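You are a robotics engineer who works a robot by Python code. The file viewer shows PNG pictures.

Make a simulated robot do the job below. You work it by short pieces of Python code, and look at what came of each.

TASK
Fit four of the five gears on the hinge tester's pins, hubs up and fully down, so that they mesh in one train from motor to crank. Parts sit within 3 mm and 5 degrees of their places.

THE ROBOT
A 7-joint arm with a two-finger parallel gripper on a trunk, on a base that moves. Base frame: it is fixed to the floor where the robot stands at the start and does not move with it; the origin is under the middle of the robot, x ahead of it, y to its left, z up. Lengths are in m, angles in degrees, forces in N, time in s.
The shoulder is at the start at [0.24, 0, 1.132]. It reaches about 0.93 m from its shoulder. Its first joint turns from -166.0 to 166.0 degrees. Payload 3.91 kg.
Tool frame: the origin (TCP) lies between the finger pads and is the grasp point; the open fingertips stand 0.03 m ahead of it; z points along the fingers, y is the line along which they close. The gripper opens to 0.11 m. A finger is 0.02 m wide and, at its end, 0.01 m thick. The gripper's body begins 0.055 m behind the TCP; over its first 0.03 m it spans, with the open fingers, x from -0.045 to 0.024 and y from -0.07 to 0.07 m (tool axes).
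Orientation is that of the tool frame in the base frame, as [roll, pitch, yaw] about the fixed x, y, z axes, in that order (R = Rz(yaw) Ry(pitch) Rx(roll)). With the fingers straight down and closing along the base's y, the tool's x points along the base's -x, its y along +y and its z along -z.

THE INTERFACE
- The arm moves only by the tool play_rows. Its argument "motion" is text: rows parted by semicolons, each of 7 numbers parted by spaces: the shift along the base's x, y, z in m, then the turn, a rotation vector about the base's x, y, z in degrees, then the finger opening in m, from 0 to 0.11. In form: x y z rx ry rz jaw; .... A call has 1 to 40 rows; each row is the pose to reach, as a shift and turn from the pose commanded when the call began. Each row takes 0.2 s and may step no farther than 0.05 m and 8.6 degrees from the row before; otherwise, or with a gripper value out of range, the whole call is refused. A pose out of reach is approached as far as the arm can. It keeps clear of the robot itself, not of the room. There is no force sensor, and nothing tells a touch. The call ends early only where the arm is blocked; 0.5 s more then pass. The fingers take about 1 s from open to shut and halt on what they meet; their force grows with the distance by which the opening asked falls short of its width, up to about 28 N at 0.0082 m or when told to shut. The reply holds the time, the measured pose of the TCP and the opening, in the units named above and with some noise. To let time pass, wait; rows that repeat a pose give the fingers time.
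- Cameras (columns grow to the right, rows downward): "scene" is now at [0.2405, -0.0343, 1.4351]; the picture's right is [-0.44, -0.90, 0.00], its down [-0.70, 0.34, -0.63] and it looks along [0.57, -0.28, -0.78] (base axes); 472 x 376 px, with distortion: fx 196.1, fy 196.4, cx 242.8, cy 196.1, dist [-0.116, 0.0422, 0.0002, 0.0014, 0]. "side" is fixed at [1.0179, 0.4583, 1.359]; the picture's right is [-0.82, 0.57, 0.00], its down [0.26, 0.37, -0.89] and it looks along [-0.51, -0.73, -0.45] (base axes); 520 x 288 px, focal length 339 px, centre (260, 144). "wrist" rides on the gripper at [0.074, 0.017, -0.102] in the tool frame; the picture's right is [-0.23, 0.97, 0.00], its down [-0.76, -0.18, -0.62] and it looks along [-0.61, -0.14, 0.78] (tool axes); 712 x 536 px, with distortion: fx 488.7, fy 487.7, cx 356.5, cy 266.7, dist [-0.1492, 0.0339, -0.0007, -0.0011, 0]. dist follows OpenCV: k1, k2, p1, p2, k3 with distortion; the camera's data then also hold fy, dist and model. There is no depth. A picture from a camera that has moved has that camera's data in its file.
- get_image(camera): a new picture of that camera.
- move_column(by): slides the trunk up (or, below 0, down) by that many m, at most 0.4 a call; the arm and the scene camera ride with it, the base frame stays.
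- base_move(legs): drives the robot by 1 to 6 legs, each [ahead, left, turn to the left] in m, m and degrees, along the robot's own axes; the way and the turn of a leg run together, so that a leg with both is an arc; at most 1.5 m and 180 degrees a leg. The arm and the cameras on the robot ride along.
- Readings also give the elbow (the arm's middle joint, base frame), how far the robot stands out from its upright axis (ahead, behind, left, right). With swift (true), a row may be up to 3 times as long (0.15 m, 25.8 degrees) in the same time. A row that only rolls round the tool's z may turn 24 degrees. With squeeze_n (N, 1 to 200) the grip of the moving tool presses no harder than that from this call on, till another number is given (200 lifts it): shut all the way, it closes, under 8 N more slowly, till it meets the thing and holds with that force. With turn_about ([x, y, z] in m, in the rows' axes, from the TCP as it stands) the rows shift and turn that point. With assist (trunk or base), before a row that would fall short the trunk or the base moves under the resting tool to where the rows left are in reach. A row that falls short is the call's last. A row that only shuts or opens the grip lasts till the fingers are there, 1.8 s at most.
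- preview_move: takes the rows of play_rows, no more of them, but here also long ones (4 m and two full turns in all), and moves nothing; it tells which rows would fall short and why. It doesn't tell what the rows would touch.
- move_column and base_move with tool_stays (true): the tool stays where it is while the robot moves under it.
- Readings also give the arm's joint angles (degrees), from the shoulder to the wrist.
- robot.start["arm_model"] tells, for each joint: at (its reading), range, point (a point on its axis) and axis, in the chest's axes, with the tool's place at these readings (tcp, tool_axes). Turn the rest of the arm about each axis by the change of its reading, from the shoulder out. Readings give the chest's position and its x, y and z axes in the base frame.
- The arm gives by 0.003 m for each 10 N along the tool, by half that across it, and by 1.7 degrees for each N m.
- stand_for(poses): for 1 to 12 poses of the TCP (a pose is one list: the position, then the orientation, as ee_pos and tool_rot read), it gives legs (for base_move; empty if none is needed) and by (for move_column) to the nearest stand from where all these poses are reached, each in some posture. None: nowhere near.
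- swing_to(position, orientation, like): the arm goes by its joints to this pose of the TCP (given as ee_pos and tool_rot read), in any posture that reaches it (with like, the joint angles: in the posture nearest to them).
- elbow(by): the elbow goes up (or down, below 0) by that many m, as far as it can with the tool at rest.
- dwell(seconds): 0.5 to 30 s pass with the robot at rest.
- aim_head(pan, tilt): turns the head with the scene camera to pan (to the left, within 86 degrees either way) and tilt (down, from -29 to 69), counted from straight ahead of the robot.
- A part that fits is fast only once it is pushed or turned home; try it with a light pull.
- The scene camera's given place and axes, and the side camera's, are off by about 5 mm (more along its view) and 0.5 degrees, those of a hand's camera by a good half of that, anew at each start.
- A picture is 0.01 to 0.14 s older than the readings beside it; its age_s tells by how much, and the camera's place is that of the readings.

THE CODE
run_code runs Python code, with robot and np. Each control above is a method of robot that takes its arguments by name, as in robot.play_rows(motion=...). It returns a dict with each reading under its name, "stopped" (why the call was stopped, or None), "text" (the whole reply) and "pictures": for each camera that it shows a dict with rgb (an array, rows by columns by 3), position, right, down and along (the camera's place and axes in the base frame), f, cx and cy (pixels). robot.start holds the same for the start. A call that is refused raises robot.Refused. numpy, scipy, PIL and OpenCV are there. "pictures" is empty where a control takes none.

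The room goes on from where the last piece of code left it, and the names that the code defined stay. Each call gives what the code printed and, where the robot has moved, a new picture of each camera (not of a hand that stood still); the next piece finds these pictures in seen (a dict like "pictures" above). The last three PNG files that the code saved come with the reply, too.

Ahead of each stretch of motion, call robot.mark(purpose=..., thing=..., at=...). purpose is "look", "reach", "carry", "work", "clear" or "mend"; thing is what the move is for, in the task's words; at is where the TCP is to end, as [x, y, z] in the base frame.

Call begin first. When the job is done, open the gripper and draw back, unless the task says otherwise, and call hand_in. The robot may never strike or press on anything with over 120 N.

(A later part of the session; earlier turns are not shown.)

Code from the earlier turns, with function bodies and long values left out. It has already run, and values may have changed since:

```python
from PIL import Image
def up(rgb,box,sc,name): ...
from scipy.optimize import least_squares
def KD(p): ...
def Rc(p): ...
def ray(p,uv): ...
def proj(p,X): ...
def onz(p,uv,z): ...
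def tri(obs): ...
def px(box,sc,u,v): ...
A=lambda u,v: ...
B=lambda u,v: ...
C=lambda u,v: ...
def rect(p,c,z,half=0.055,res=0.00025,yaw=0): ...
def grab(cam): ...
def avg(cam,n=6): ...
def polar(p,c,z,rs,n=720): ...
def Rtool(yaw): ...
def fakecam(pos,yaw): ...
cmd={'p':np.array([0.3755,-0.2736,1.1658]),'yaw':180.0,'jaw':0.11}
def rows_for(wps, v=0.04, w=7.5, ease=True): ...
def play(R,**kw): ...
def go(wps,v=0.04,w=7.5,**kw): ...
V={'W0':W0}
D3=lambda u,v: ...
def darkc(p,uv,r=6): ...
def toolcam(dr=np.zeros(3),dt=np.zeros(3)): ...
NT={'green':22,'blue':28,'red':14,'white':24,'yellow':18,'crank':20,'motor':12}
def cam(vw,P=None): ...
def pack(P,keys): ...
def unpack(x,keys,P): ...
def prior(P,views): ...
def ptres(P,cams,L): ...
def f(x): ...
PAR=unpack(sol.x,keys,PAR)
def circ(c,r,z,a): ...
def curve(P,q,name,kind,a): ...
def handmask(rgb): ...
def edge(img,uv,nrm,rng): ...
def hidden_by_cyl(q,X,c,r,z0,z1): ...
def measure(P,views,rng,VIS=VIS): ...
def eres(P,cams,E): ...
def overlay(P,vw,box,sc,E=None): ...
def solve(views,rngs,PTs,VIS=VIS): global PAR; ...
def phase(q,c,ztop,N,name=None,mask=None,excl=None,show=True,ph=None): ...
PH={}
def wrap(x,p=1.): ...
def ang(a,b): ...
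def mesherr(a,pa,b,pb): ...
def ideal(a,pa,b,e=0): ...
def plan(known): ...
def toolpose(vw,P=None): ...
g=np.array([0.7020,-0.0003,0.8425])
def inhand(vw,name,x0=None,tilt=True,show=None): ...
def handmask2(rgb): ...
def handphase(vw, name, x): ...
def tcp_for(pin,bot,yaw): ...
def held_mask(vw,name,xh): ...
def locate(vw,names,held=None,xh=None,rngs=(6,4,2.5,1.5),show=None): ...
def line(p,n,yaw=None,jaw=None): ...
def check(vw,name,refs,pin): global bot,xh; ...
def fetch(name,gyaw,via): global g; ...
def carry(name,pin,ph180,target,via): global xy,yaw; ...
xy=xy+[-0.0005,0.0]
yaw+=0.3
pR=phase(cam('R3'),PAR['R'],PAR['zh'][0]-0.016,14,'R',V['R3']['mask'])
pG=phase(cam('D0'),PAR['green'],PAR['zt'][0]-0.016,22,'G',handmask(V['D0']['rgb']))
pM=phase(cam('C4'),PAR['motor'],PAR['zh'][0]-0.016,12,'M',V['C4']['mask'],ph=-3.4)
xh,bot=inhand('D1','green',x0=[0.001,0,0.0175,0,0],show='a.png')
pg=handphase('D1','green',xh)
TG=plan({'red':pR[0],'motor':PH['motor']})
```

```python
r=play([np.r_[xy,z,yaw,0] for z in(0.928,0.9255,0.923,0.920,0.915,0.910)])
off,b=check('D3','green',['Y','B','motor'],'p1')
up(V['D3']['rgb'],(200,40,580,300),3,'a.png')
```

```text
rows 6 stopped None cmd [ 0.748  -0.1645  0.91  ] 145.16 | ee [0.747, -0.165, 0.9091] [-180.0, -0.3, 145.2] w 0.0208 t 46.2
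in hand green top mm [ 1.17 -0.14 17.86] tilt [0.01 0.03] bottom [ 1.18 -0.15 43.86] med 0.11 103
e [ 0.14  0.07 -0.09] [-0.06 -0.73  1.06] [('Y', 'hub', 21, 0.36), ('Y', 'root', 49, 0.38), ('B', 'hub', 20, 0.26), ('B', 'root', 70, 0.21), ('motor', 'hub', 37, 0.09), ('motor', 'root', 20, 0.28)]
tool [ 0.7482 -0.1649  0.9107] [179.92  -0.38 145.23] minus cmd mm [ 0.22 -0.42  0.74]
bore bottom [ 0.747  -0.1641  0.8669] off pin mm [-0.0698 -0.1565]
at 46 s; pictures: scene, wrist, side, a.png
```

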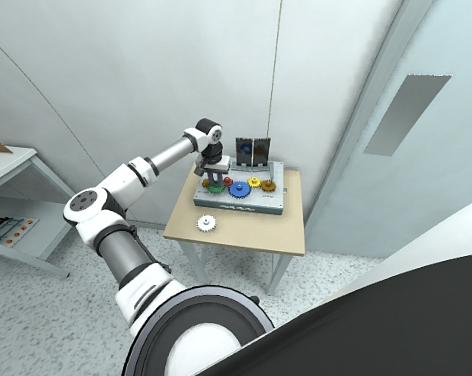

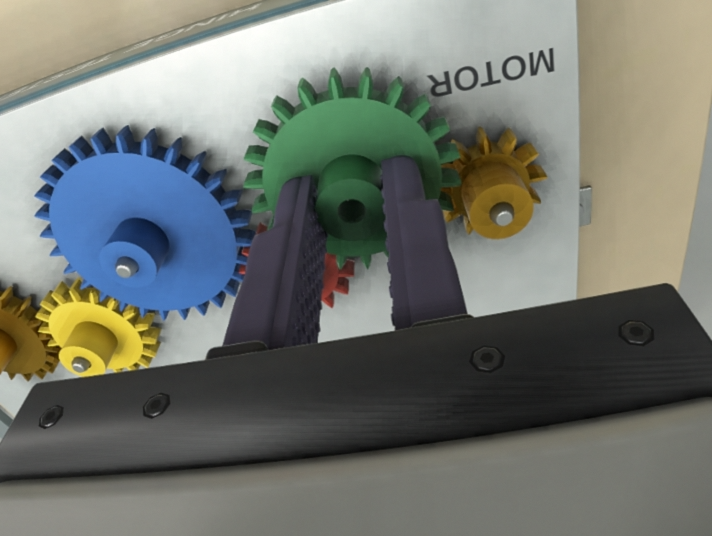

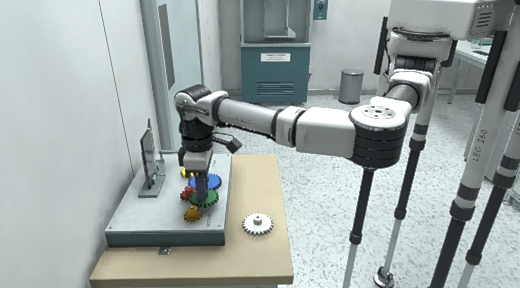

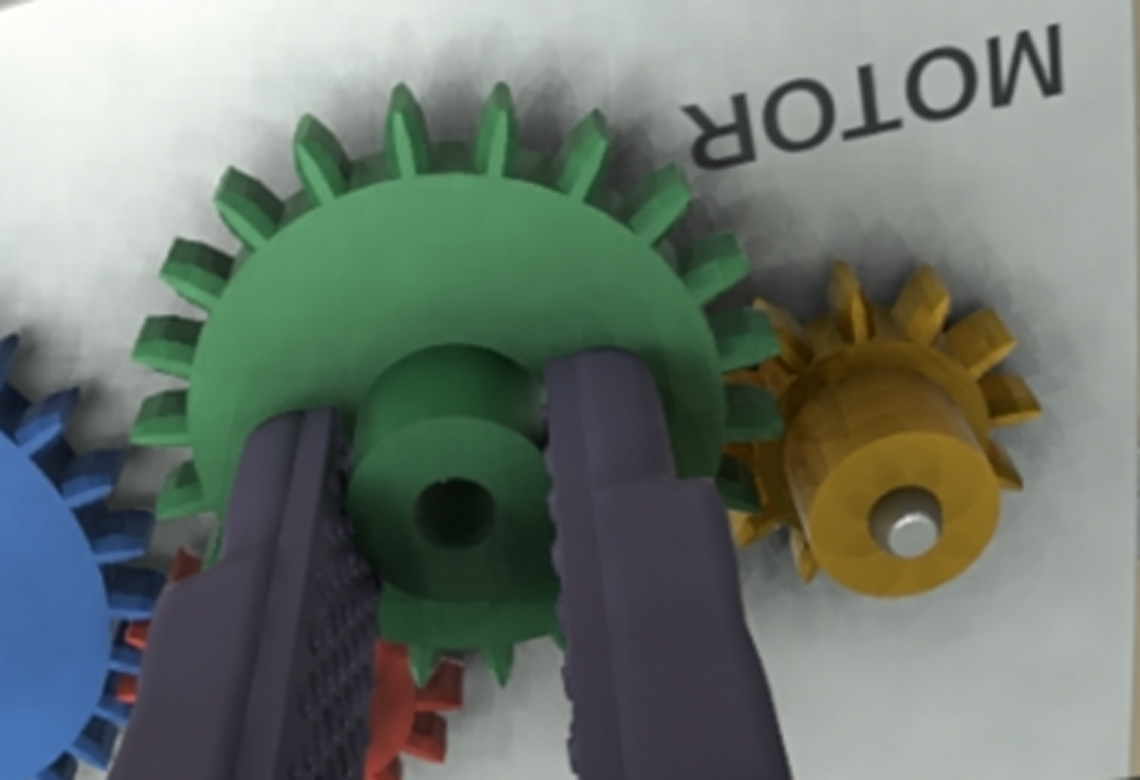

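```python
robot.mark(purpose='work',thing='green gear',at=[*xy.tolist(),0.8945])
r=play([np.r_[xy,z,yaw,0] for z in(0.907,0.904,0.901,0.898,0.896,0.8945)])
off,b=check('D4','green',['B','motor'],'p1')
up(V['D4']['rgb'],(200,40,580,330),3,'a.png')
```

```text
rows 6 stopped None cmd [ 0.748  -0.1645  0.8945] 145.16 | ee [0.7474, -0.165, 0.8964] [-180.0, 0.0, 144.9] w 0.0207 t 47.7
in hand green top mm [ 1.31 -0.11 17.92] tilt [0.1  0.15] bottom [ 1.38 -0.16 43.92] med 0.11 98
e [ 0.04  0.13 -0.15] [0.22 0.22 0.56] [('B', 'hub', 19, 0.13), ('B', 'root', 71, 0.14), ('motor', 'hub', 39, 0.1), ('motor', 'root', 28, 0.26)]
tool [ 0.7483 -0.1649  0.8967] [179.98  -0.22 145.21] minus cmd mm [ 0.28 -0.45  2.17]
bore bottom [ 0.747  -0.1641  0.8528] off pin mm [-0.099  -0.1916]
at 48 s; pictures: scene, wrist, side, a.png
```

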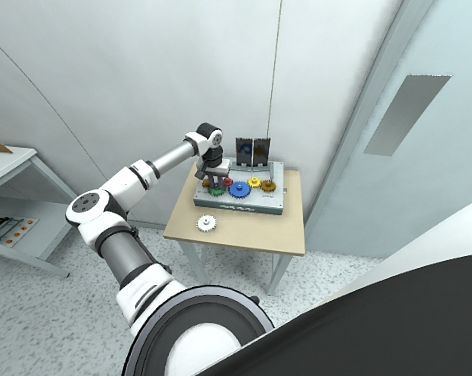

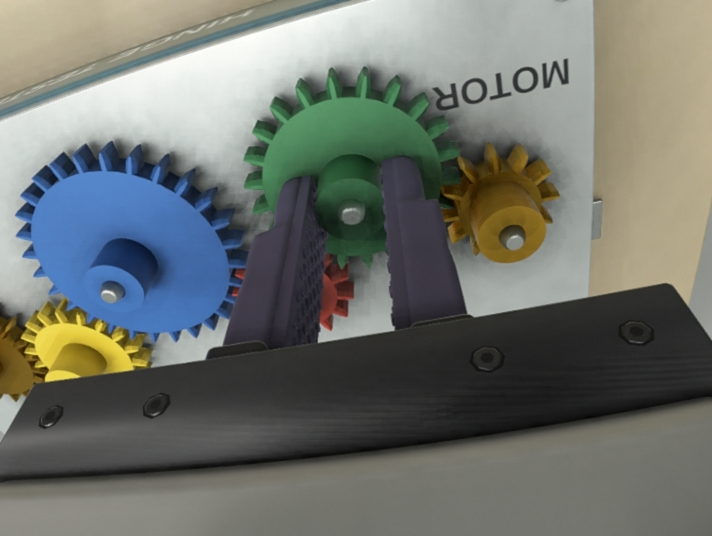

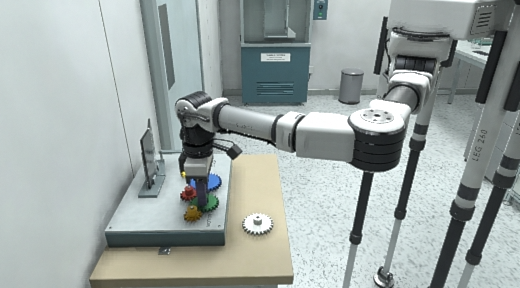

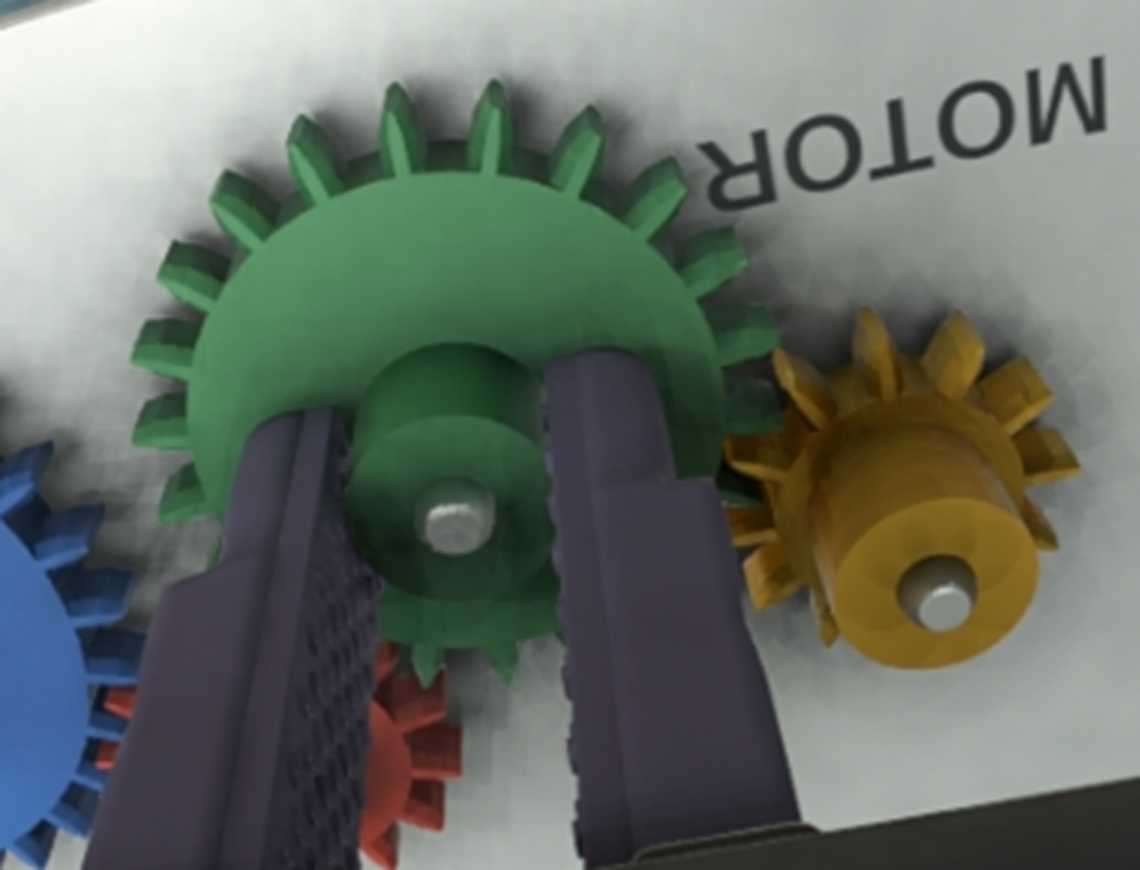

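```python
end=[0.645,-0.165,1.055]
robot.mark(purpose='clear',thing='green gear',at=end)
R=[np.r_[xy,0.8945,yaw,0.042]]+[np.r_[xy,z,yaw,0.042] for z in(0.903,0.92)]
sv=dict(cmd);cmd.update(p=np.r_[xy,0.92],jaw=0.042)
R2=rows_for([([xy[0]-0.005,xy[1],0.95],yaw,0.05),(end,yaw,0.11)],v=0.035);cmd.update(sv)
r=play(np.vstack([R,R2]))
V['F']=avg('wrist',4)
NT['G']=22;PAR['G']=PAR['p1'].copy()
locate('F',['crank','Y','B','R','G','motor'])
q=cam('F')
for n in ['motor','G','R','B','Y','crank']:
    En=[e for e in measure(PAR,['F'],2) if e[1]==n]
    if not En: print(n,'hidden');continue
    def f(x):
        P=dict(PAR);P[n]=x[:2];P['zh']=x[2:3]
        return np.concatenate(eres(P,{'F':q},En))
    s_=least_squares(f,np.r_[PAR[n],PAR['zh']],x_scale=0.001,loss='cauchy');print(n,np.round((s_.x-np.r_[PAR[n],PAR['zh']])*1e3,2),len(s_.fun))
up(V['F']['rgb'],(140,90,620,340),3,'a.png')
Image.fromarray(rect(q,(0.735,-0.245),0.8628,0.15,0.00025)).save('b.png')
up(grab('side')['rgb'],(150,135,290,250),8,'c.png')
```

```text
rows 8 stopped None cmd [ 0.645 -0.165  1.055] 145.16 | ee [0.6432, -0.1645, 1.0549] [179.8, 0.1, 145.0] w 0.1098 t 50.4
e [0.1  0.09 0.08] [ 0.3  -0.02  1.11] [('crank', 'hub', 36, 0.12), ('crank', 'root', 41, 0.1), ('Y', 'hub', 37, 0.15), ('Y', 'root', 66, 0.11), ('B', 'hub', 23, 0.33), ('B', 'root', 78, 0.29), ('R', 'hub', 36, 0.16), ('R', 'root', 52, 0.17), ('G', 'hub', 31, 0.08), ('G', 'root', 70, 0.11), ('motor', 'root', 17, 0.11)]
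tool [ 0.6446 -0.1639  1.0557] [179.7   -0.05 145.06] minus cmd mm [-0.44  1.06  0.75]
motor [ 0.32 -0.2  -0.22] 18
G [-0.03 -0.04  0.08] 101
R [-0.26  0.04  0.32] 90
B [-0.12  0.37  0.11] 99
Y [0.03 0.16 0.26] 102
crank [-0.36  0.72  1.09] 76
at 50 s; pictures: scene, wrist, side, a.png, b.png, c.png
```

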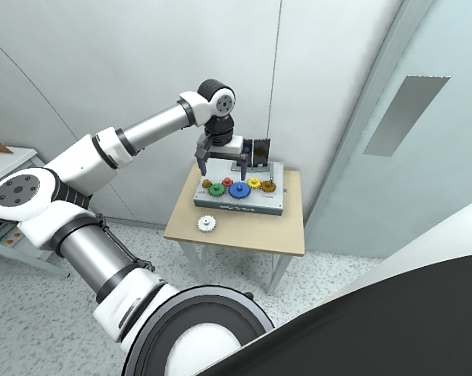

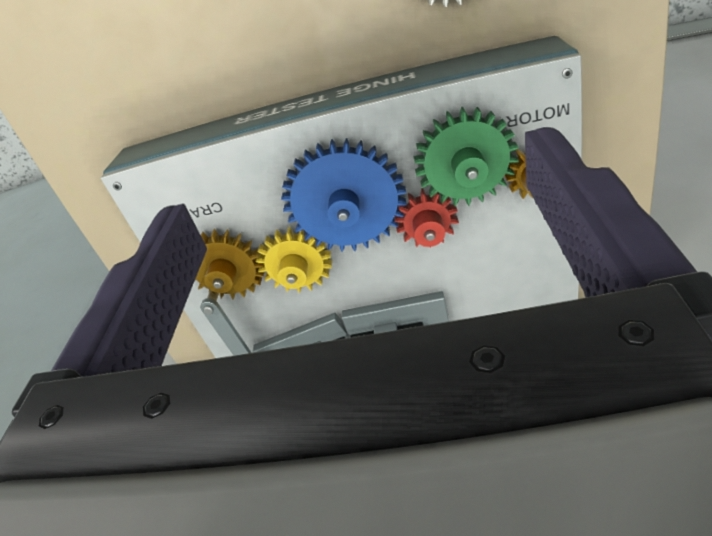

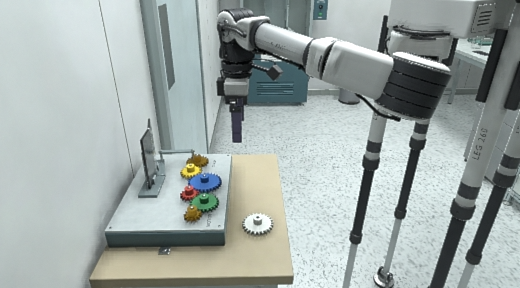

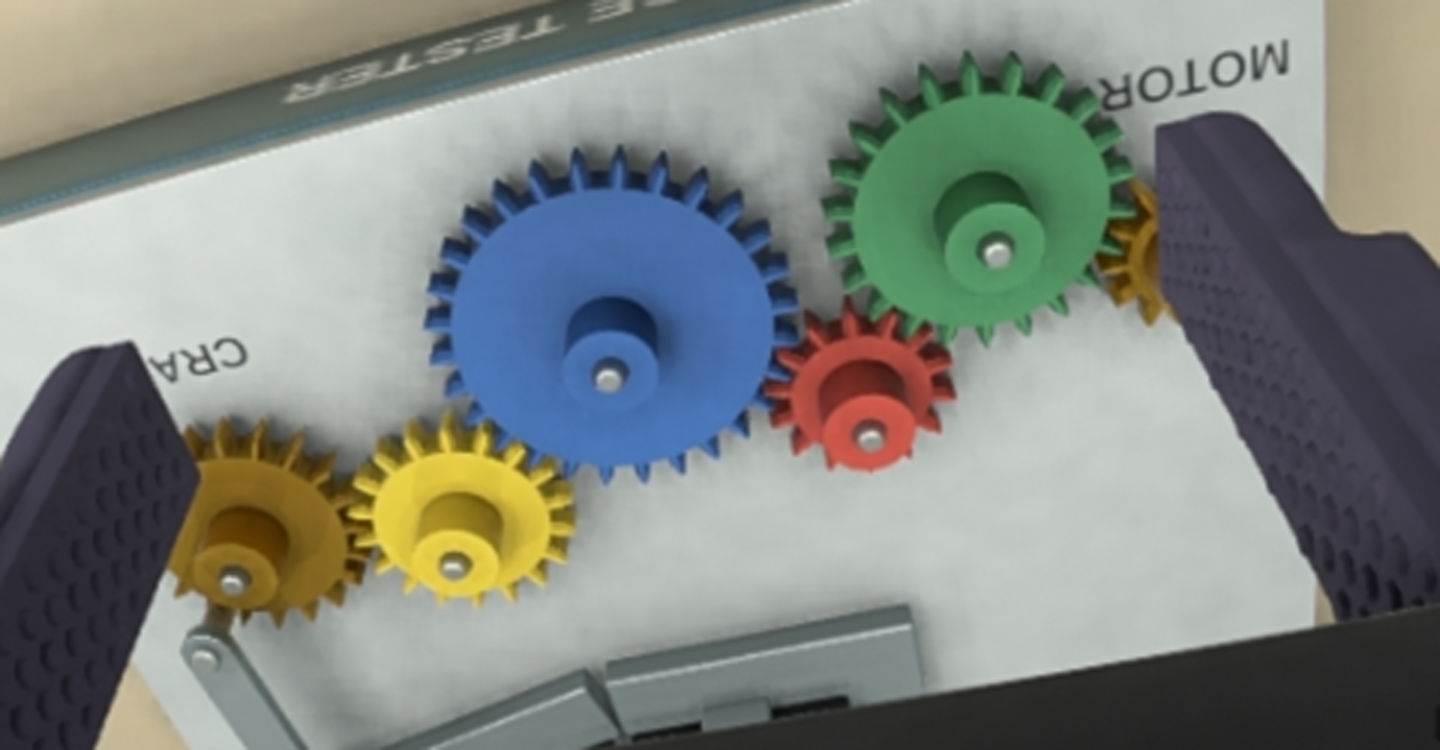

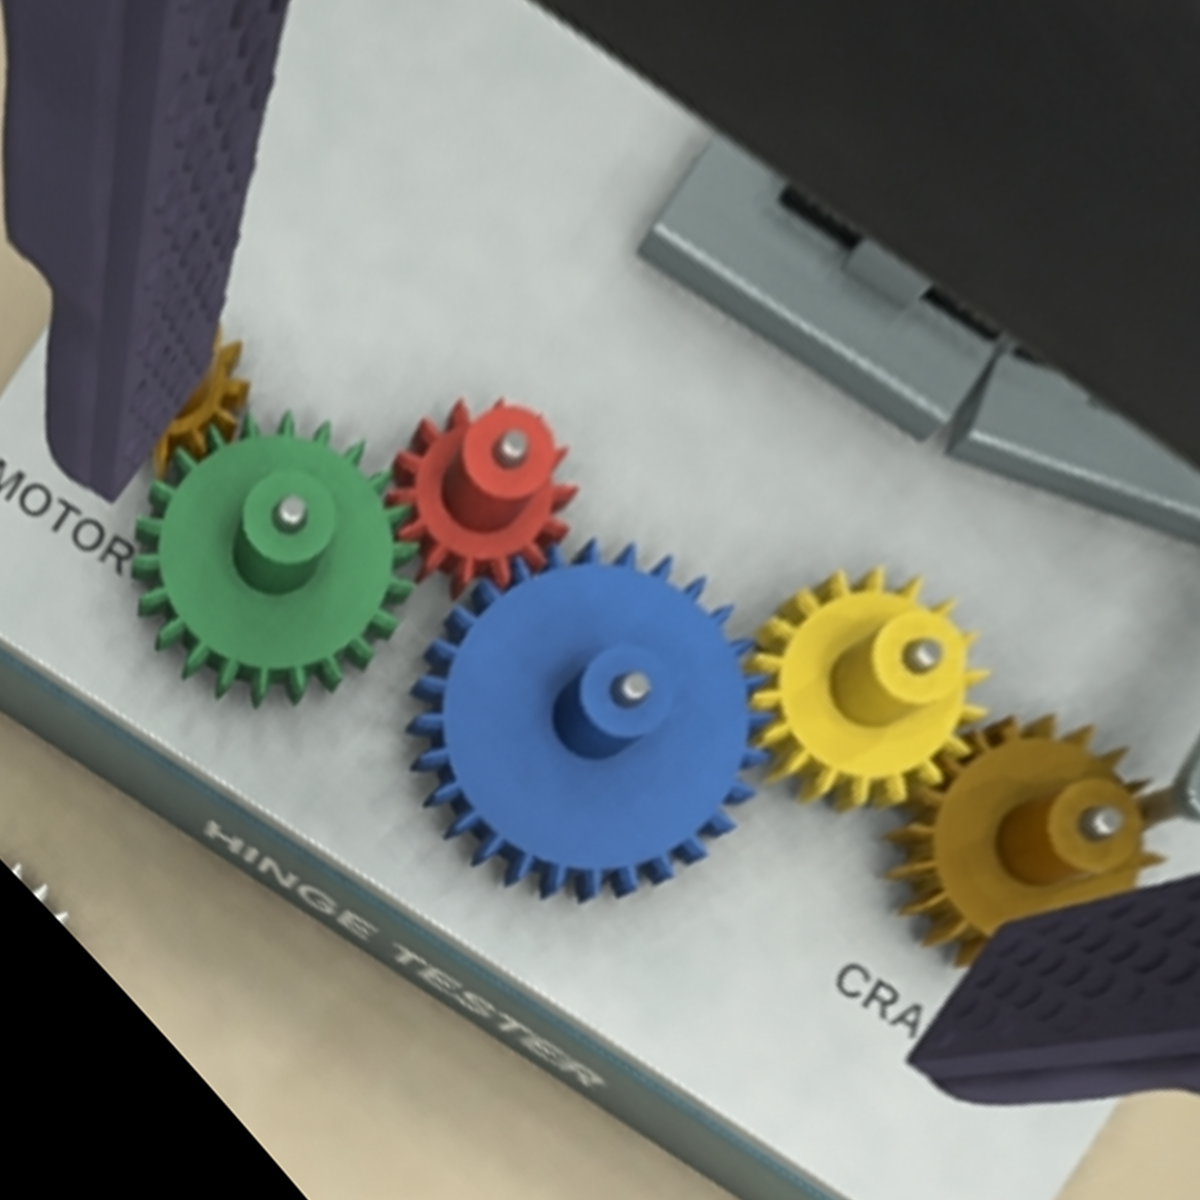

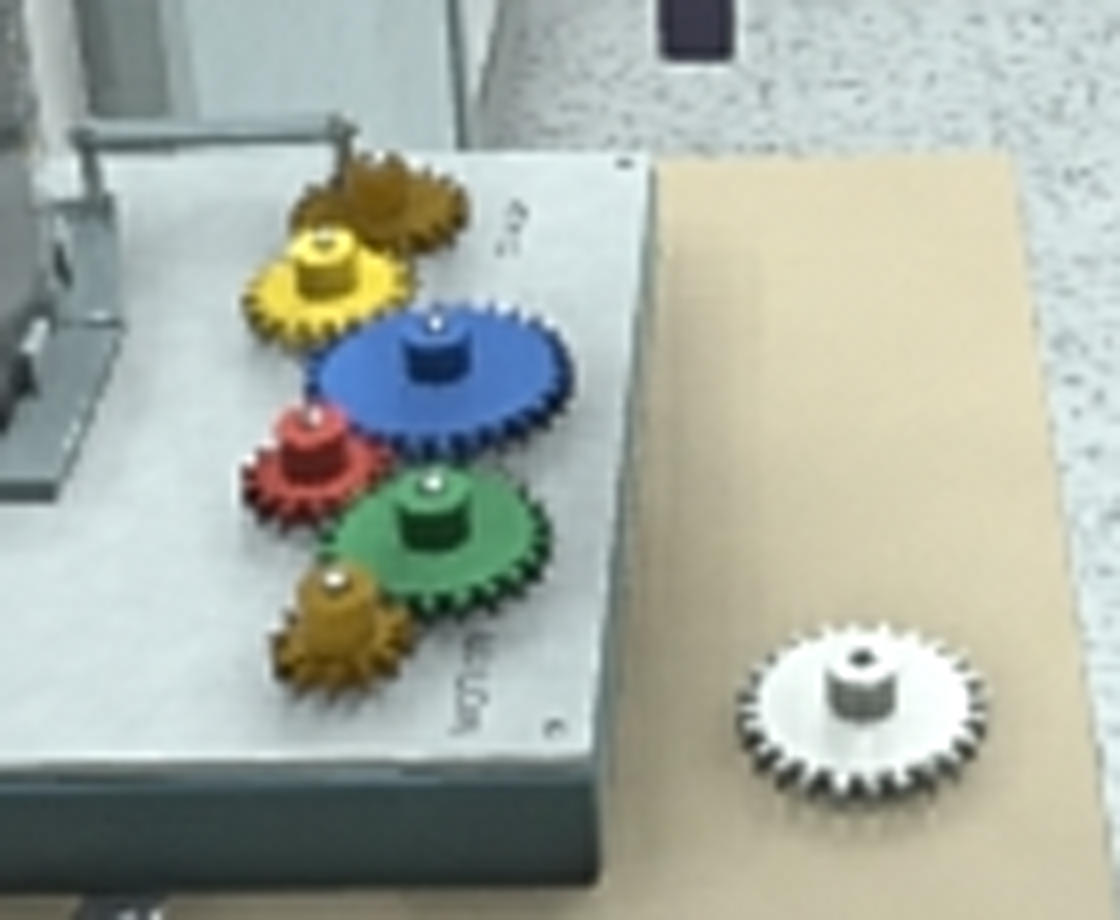

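Request:
hand_in()

```text
Handed in.
```

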